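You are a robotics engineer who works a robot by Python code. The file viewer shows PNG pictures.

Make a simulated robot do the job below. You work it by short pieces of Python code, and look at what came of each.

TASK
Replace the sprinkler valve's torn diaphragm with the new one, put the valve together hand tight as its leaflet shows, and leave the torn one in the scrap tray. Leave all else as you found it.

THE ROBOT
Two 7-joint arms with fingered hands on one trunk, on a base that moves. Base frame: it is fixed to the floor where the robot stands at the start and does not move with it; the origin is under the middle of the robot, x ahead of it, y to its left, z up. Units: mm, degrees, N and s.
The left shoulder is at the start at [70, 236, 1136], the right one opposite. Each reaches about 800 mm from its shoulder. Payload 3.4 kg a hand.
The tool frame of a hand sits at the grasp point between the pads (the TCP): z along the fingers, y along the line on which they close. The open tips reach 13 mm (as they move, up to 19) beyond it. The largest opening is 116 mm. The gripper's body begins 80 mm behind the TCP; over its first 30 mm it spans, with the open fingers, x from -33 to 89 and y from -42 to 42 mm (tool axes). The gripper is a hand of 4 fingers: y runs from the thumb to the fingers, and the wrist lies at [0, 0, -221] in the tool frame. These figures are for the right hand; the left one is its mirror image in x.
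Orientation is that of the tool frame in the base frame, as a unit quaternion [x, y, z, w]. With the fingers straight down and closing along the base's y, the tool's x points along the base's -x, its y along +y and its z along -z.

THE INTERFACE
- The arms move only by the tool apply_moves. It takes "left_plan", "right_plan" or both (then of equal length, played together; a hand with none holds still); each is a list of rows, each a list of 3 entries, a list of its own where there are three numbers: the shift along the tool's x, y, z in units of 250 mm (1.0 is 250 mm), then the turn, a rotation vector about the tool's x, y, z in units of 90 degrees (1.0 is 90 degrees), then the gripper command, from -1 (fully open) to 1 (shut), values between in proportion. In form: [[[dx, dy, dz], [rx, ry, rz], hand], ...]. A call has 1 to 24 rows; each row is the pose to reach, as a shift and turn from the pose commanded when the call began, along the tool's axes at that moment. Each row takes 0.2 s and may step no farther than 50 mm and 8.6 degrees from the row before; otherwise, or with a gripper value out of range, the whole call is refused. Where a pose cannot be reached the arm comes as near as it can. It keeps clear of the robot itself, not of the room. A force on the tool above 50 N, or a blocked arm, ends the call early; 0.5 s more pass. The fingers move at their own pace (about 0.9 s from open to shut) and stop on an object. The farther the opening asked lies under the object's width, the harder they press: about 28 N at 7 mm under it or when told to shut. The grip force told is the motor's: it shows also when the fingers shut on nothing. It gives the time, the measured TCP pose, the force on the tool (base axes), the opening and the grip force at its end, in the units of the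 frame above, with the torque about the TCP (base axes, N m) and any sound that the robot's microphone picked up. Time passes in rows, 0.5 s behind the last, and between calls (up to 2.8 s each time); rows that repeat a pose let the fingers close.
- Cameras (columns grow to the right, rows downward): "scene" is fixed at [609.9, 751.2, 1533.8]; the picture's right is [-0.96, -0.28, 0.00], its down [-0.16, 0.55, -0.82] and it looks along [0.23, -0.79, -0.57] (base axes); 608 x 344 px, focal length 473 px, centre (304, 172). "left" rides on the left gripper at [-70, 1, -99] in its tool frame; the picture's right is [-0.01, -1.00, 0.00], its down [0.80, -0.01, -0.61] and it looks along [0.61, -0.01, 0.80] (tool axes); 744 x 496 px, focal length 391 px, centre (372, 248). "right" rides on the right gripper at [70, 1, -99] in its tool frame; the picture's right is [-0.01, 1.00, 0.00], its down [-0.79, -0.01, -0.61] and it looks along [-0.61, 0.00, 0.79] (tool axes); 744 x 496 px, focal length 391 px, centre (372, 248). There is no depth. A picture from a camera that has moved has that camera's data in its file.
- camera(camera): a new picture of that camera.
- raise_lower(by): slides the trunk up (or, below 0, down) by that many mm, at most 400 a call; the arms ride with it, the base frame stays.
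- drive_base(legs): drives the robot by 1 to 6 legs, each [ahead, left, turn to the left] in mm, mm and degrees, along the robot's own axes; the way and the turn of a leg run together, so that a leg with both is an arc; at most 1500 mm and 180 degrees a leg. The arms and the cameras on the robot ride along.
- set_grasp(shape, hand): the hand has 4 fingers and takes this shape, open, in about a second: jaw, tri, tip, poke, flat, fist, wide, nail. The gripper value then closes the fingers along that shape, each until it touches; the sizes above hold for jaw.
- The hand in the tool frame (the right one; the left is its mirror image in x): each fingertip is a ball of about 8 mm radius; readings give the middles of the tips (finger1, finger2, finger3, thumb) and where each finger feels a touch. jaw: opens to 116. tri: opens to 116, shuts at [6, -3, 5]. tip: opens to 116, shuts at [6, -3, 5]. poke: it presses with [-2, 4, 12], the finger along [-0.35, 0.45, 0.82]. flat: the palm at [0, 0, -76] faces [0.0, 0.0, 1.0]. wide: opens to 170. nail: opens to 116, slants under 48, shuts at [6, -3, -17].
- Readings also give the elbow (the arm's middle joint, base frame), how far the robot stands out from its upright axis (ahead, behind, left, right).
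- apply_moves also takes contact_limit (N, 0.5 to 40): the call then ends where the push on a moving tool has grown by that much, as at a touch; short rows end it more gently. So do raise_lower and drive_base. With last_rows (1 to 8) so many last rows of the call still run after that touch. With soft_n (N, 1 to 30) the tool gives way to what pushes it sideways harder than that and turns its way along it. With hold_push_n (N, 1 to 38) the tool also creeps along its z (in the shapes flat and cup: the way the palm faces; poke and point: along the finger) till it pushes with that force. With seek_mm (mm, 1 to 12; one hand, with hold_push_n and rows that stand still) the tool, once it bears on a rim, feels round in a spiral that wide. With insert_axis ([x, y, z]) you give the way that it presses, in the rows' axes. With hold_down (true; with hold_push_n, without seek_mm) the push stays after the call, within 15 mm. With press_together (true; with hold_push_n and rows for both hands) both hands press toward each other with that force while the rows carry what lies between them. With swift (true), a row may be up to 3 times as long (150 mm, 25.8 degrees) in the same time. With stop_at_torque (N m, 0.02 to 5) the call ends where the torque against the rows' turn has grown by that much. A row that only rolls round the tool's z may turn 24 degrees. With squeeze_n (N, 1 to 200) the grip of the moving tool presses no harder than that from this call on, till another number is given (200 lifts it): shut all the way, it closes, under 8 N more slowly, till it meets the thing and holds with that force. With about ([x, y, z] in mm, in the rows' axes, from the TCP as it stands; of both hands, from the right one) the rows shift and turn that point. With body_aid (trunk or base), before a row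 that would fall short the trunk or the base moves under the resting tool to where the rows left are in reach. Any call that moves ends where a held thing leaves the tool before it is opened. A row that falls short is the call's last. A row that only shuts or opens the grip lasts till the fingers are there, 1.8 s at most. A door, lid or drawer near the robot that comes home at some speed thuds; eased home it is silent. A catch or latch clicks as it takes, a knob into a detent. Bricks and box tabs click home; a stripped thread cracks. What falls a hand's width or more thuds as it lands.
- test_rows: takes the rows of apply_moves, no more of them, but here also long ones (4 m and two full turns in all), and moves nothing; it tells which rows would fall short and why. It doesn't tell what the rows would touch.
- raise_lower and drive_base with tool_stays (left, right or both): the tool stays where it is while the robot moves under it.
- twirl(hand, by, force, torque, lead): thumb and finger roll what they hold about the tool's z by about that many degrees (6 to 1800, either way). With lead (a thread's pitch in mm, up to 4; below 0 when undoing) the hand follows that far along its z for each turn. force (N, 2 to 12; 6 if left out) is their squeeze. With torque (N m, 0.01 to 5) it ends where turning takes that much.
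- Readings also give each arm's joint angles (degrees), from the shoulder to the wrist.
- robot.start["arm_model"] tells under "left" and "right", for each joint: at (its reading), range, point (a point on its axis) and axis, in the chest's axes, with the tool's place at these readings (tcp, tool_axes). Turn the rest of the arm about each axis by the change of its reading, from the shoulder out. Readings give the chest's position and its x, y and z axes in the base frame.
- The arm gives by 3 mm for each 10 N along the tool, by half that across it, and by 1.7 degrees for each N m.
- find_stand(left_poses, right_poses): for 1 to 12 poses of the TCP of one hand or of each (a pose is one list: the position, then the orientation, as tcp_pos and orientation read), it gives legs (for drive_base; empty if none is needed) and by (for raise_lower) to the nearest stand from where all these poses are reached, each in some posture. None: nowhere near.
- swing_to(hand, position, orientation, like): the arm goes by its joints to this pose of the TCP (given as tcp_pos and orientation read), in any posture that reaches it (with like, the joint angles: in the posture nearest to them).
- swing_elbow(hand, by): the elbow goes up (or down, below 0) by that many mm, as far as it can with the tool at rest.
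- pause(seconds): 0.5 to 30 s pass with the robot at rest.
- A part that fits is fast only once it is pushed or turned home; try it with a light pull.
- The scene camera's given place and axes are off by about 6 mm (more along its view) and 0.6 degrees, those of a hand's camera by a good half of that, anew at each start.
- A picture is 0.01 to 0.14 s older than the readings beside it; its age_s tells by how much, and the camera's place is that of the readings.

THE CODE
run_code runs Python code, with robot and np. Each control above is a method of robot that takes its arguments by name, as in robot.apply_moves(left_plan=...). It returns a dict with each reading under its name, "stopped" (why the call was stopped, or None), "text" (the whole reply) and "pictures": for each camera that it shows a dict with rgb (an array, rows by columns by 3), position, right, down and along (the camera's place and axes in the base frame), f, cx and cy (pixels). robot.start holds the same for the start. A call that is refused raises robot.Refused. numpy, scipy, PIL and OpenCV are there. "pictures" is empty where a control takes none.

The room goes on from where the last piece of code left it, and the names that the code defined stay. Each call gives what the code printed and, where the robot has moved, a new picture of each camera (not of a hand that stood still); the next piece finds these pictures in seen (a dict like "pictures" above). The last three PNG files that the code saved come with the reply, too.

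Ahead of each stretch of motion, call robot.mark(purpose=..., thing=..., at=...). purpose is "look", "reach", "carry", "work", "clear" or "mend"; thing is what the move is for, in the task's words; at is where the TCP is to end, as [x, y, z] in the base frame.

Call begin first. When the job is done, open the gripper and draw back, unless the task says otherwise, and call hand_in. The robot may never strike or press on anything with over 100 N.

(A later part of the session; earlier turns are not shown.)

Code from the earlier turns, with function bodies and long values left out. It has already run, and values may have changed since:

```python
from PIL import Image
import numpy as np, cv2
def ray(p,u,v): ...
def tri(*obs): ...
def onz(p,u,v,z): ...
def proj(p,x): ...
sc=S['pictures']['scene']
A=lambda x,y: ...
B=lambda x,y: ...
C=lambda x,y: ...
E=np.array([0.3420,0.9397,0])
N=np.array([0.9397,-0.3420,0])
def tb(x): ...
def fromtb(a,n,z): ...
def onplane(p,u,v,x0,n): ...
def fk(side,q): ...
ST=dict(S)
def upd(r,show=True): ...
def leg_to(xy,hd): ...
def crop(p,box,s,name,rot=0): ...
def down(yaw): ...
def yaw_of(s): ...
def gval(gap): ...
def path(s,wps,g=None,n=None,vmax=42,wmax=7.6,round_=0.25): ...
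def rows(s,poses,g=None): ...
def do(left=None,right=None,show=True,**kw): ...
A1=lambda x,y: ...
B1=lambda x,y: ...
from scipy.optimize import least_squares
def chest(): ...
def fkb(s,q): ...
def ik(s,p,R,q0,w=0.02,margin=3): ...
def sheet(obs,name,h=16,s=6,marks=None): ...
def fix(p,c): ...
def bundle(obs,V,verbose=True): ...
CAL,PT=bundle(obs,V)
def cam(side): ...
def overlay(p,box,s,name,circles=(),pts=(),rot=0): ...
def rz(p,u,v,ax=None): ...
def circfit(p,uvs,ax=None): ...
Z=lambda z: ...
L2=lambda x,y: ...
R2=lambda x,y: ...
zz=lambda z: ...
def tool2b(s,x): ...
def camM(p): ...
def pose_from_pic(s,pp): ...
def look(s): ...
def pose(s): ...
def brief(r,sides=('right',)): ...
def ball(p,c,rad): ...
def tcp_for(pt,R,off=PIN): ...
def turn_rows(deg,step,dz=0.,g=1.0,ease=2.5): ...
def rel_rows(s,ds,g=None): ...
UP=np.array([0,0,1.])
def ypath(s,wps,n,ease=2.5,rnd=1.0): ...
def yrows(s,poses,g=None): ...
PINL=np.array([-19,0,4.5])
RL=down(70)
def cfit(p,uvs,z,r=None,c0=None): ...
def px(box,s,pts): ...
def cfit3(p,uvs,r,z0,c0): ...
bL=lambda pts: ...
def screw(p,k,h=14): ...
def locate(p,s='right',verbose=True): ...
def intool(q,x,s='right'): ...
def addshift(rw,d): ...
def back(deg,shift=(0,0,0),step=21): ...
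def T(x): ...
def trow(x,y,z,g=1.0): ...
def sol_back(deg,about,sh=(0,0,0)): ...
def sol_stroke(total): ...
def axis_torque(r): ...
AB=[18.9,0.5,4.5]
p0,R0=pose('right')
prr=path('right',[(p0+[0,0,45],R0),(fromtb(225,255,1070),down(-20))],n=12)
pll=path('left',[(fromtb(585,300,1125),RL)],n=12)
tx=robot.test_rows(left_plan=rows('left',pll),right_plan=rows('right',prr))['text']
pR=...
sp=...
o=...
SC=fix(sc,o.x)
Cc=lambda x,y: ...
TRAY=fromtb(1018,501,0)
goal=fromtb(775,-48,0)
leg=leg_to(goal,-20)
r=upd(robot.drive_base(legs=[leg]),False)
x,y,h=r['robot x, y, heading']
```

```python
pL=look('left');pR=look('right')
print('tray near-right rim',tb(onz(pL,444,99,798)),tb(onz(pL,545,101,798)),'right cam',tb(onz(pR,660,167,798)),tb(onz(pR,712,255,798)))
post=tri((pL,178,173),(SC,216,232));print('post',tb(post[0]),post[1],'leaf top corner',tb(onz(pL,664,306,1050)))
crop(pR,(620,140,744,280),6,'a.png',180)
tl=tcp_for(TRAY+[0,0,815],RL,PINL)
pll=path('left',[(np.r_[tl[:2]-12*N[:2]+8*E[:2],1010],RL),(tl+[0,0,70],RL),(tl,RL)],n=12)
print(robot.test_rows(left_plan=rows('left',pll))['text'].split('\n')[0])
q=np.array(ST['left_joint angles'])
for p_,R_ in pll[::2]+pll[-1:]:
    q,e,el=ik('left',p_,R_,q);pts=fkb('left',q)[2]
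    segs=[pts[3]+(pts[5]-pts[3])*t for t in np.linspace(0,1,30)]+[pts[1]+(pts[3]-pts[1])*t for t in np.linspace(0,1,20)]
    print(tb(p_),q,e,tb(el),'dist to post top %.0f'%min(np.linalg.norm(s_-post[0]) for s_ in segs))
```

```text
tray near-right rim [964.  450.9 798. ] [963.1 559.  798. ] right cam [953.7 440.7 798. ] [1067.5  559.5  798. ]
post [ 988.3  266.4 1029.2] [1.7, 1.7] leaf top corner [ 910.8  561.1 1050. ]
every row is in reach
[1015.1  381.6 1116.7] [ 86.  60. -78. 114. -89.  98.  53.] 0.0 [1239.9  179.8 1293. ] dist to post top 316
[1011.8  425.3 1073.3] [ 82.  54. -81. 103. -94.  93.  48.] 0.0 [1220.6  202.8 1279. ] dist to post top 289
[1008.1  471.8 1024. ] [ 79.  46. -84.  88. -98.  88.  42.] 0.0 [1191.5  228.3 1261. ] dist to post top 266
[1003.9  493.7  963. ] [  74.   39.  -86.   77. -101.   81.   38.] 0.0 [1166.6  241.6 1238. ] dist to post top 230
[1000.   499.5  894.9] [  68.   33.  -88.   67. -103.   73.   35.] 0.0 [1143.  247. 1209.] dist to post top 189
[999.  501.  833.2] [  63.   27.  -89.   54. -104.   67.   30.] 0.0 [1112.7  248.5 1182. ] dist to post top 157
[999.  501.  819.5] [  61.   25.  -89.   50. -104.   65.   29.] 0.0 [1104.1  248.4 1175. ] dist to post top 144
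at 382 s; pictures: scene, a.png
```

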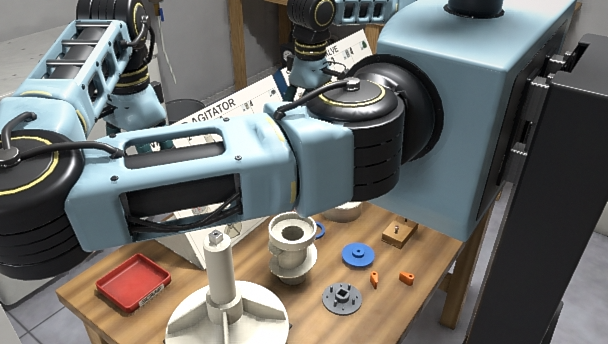

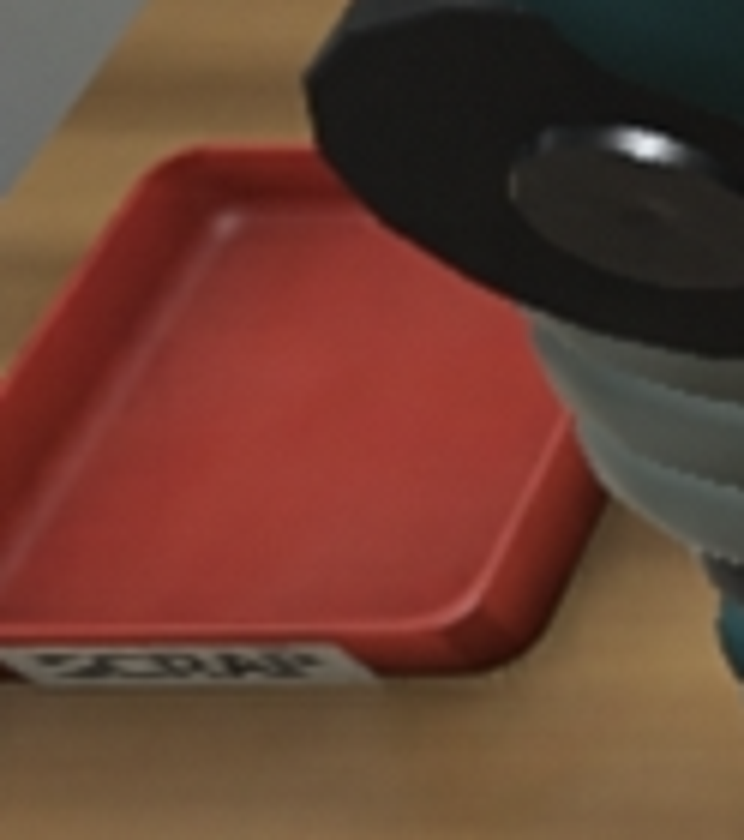

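```python
TRAY=fromtb(1023,502,0)
tl=tcp_for(TRAY+[0,0,850],RL,PINL)
pll=path('left',[(np.r_[tl[:2]-12*N[:2]+8*E[:2],1010],RL),(tl+[0,0,60],RL),(tl,RL)],n=11)
r=do(left=rows('left',pll))
pts=fkb('left',ST['left_joint angles'])[2]
print('elbow',tb(ST['left_elbow']),'dist %.0f'%min(np.linalg.norm(pts[3]+(pts[5]-pts[3])*t-post[0]) for t in np.linspace(0,1,30)))
pL=look('left');pc=tool2b('left',PINL)
overlay(pL,(150,0,600,330),2.4,'a.png',[(np.r_[pc[:2],785],30.2,'yellow')])
```

```text
t 385.2 stopped: None
left tcp [1124.9, 184.0, 854.9] tb [1001.9  502.6  854.9] yaw 69.9 zaxis [-0.002 -0.002 -1.   ] F [-0.4, -0.3, -1.0] T [-0.02, -0.01, 0.01] gap 5.7 grip 9.9
  q [63.9, 30.3, -87.7, 59.9, -104.6, 69.2, 31.9] tips [[-18.7, 11.0, 3.7], [19.0, 5.8, 2.8], [19.8, -5.0, 4.0], [-18.1, -11.2, 3.5]]
  > left_touch: [[-20.6, 6.2, 3.6], -, -, [-19.3, -5.7, 4.6]]
  > left joints allow a turn about the tool's z of: [200.0, -140.0]
  true tcp [1124.7  184.4  856.1] [1002.2  502.2  856.1] pinch [1021.2  502.2  851.6]
elbow [1128.   242.3 1194.2] dist 167
at 385 s; pictures: scene, left, a.png
```

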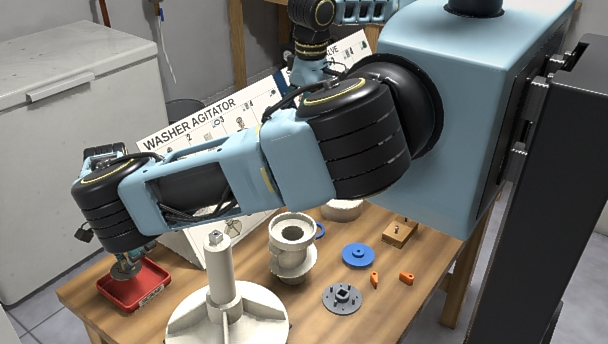

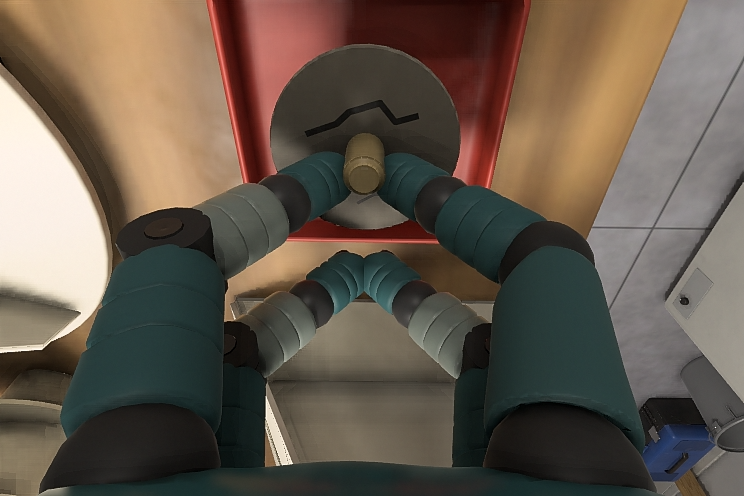

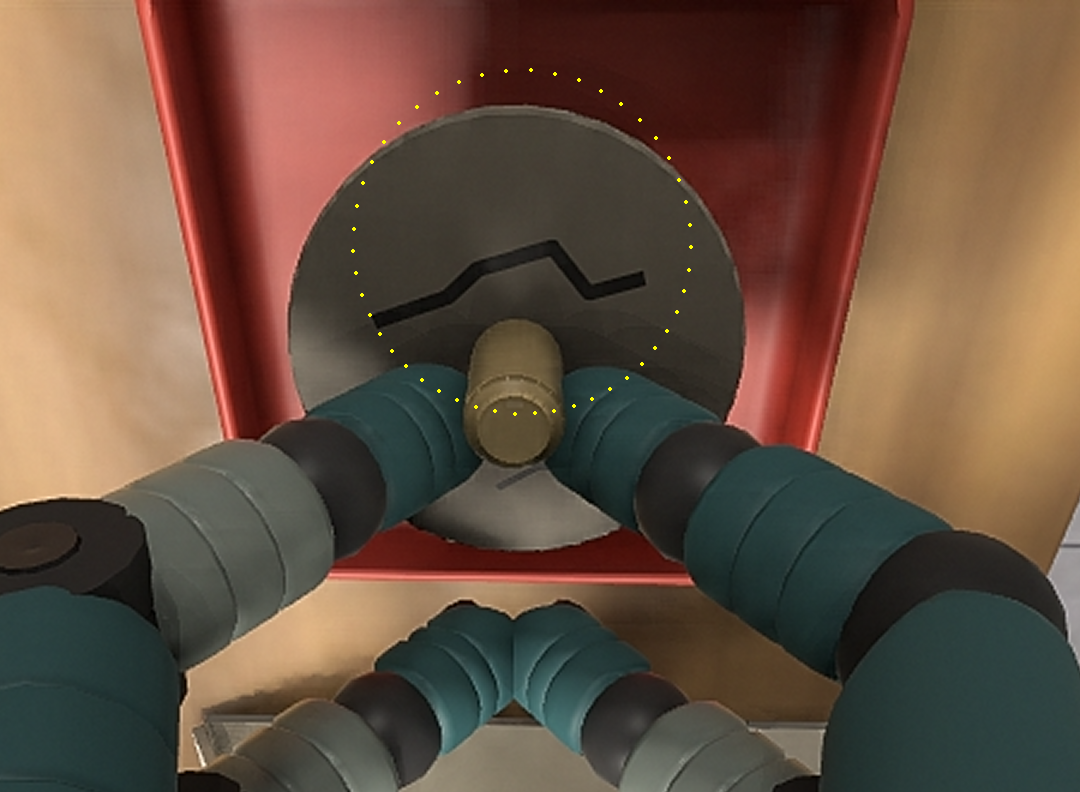

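```python
rw=rel_rows('left',[-d*UP for d in (5,10,15,20,25,30,35,40,43,46,48,50,52,54)])
print(robot.test_rows(left_plan=rw)['text'].split('\n')[0])
r=do(left=rw,contact_limit=2.5)
pts=fkb('left',ST['left_joint angles'])[2]
print('elbow',tb(ST['left_elbow']),'dist %.0f'%min(np.linalg.norm(pts[3]+(pts[5]-pts[3])*t-post[0]) for t in np.linspace(0,1,30)))
```

```text
every row is in reach
t 388.4 stopped: stopped in row 13 (left hand): the force on the tool changed by as much as was asked; the commanded pose now lies on the row's line, as far along as the tool got
left tcp [1125.3, 185.5, 808.3] tb [1003.4  502.4  808.3] yaw 69.8 zaxis [ 0.     0.001 -1.   ] F [-1.2, -0.8, 1.6] T [-0.01, -0.02, 0.02] gap 6.5 grip 11.7
  q [59.8, 24.0, -88.0, 47.7, -104.4, 63.8, 26.6] tips [[-19.2, 10.9, 3.8], [19.0, 5.8, 2.8], [19.8, -5.0, 4.0], [-18.2, -9.9, 3.6]]
  > left_touch: [[-20.8, 6.5, 4.0], -, -, [-20.9, -4.8, 3.7]]
  > left joints allow a turn about the tool's z of: [200.0, -150.0]
  > stopped in row 13 (left hand): the force on the tool changed by as much as was asked; the commanded pose now lies on the row's line, as far along as the tool got
  true tcp [1125.7  185.7  806.4] [1003.8  502.7  806.4] pinch [1022.8  502.8  802. ]
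elbow [1097.8  247.4 1170.6] dist 138
at 388 s; pictures: scene, left
```

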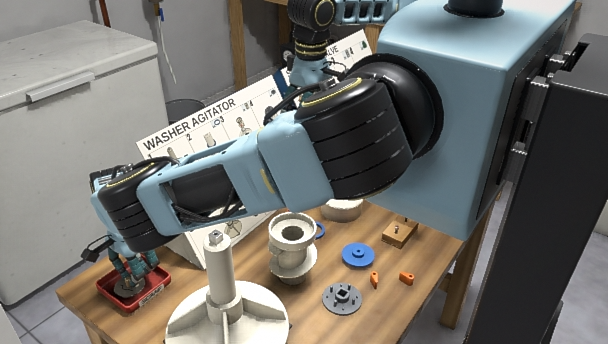

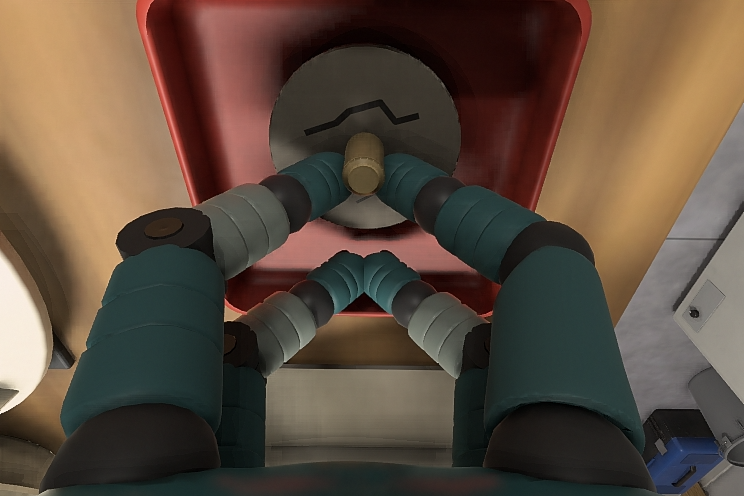

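```python
end=fromtb(1030,420,1110)
robot.mark(purpose='clear',thing='torn diaphragm in the scrap tray',at=end.tolist())
r=do(left=[[[0,0,0],[0,0,0],gval(30)]],show=False)
look('left');p0=pose('left')[0]
pll=path('left',[(p0+[0,0,60],RL),(fromtb(1015,485,1000),RL),(end,RL)],n=11)
rw=rows('left',pll,g=[gval(30)]*3+list(np.linspace(gval(30),-1,7))+[-1])
tx=robot.test_rows(left_plan=rw)['text'];print(tx.split('\n')[0])
if 'every row' in tx: r=do(left=rw)
s3=robot.camera(camera='scene')['pictures']['scene'];pL=look('left')
a=Image.fromarray(sc['rgb']).crop((60,170,440,344)).resize((1330,609),Image.BICUBIC);b=Image.fromarray(s3['rgb']).crop((60,170,440,344)).resize((1330,609),Image.BICUBIC)
im=Image.new('RGB',(1330,1218));im.paste(a,(0,0));im.paste(b,(0,609));im.save('a.png')
crop(pL,(220,330,400,470),6,'b.png',180)
```

```text
every row is in reach
t 392.4 stopped: None
left tcp [1055.9, 237.3, 1112.7] tb [1028.4  419.5 1112.7] yaw 70.3 zaxis [ 0.001  0.005 -1.   ] F [0.0, -0.1, 0.3] T [0.06, 0.01, -0.01] gap 115.4 grip 0.0
  q [83.2, 56.9, -75.8, 104.9, -91.9, 99.2, 47.9] tips [[-19.0, 66.8, 5.1], [19.0, 65.6, 4.7], [19.0, -66.3, 5.3], [-18.6, -65.9, 5.1]]
  > left joints allow a turn about the tool's z of: [220.0, -120.0]
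  true tcp [1055.5  238.5 1111.1] [1029.4  418.7 1111.1] pinch [1048.4  418.6 1106.7]
at 392 s; pictures: scene, left, a.png, b.png
```

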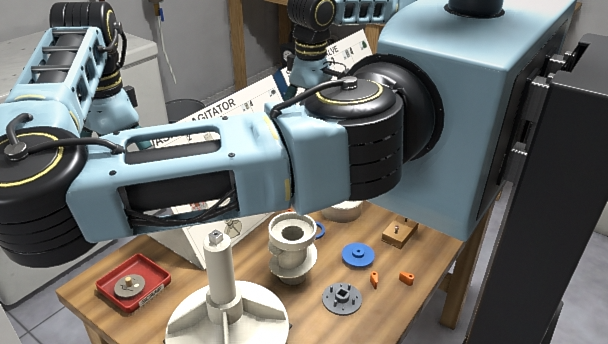

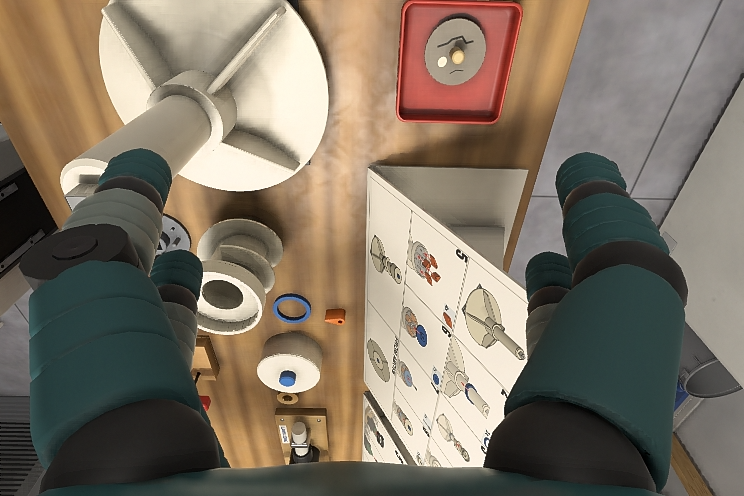

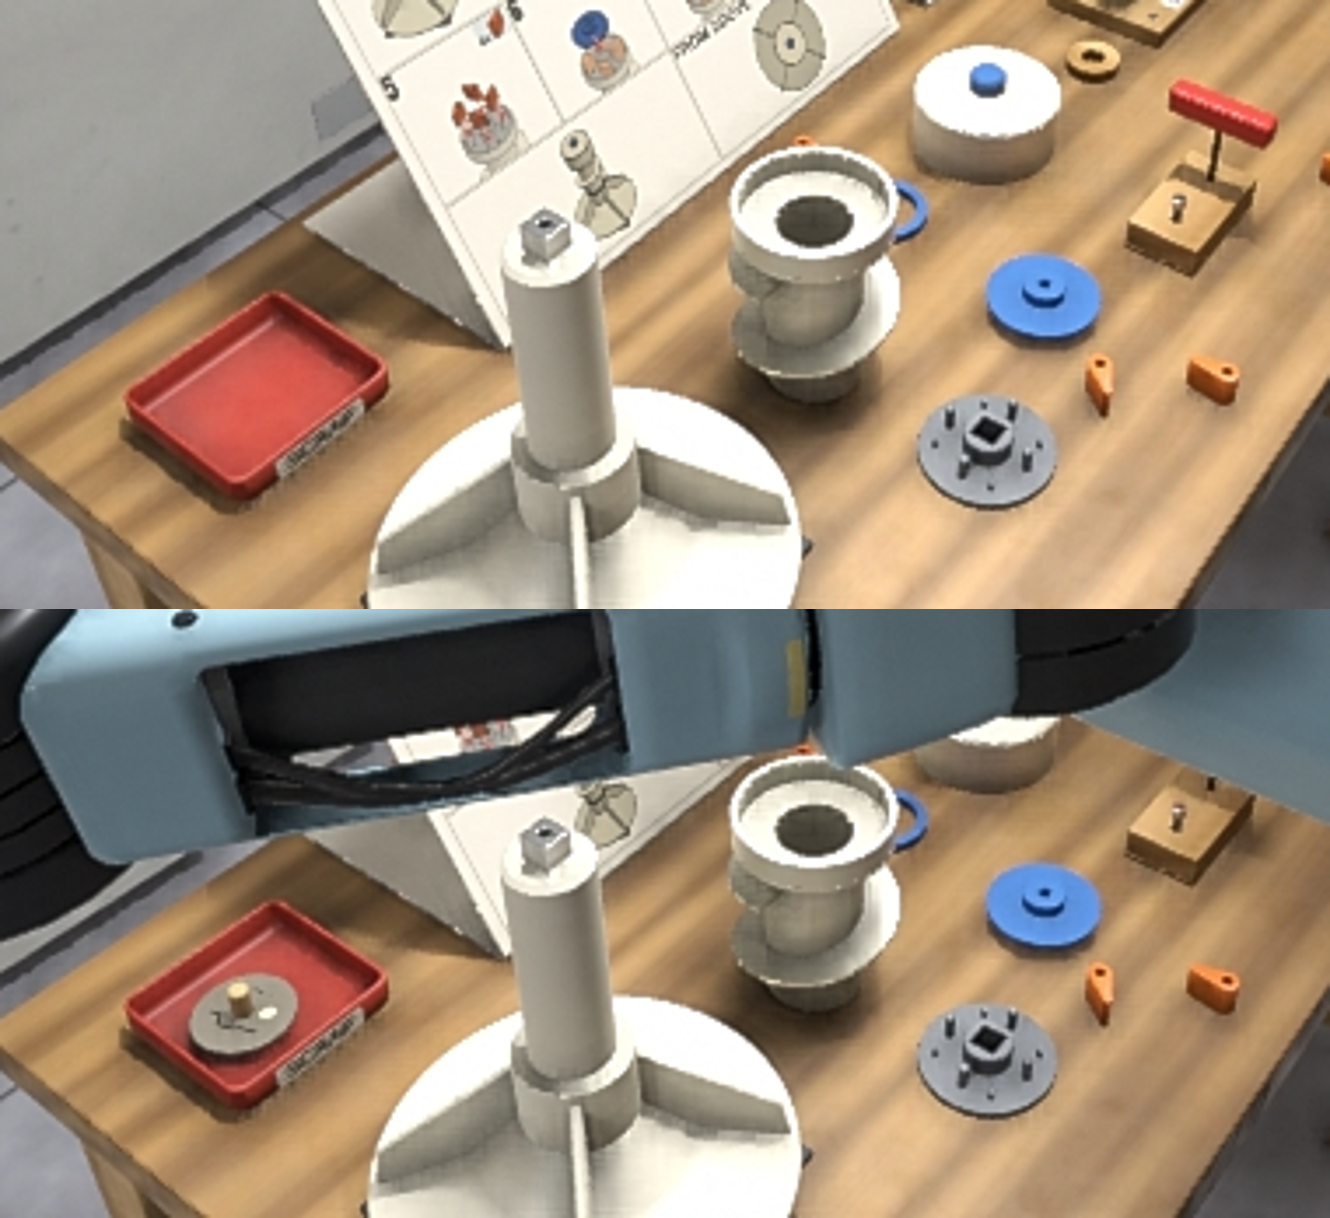

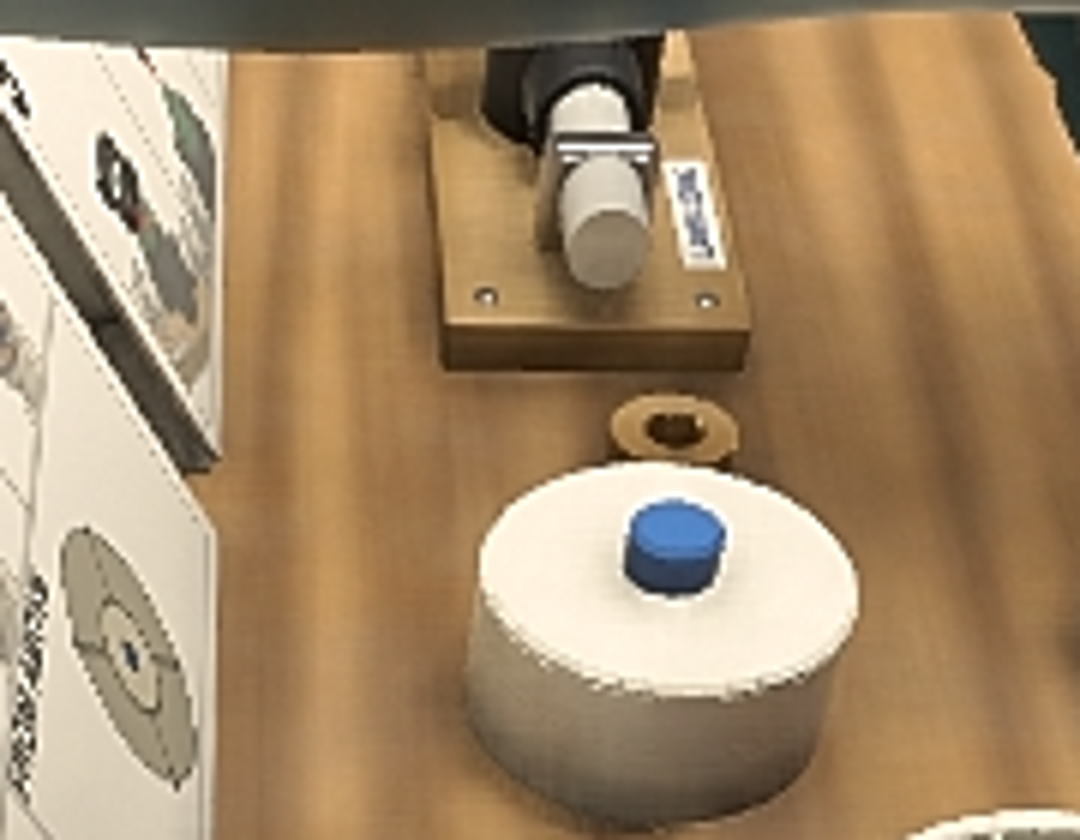

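Request:
hand_in()

```text
Handed in.
```

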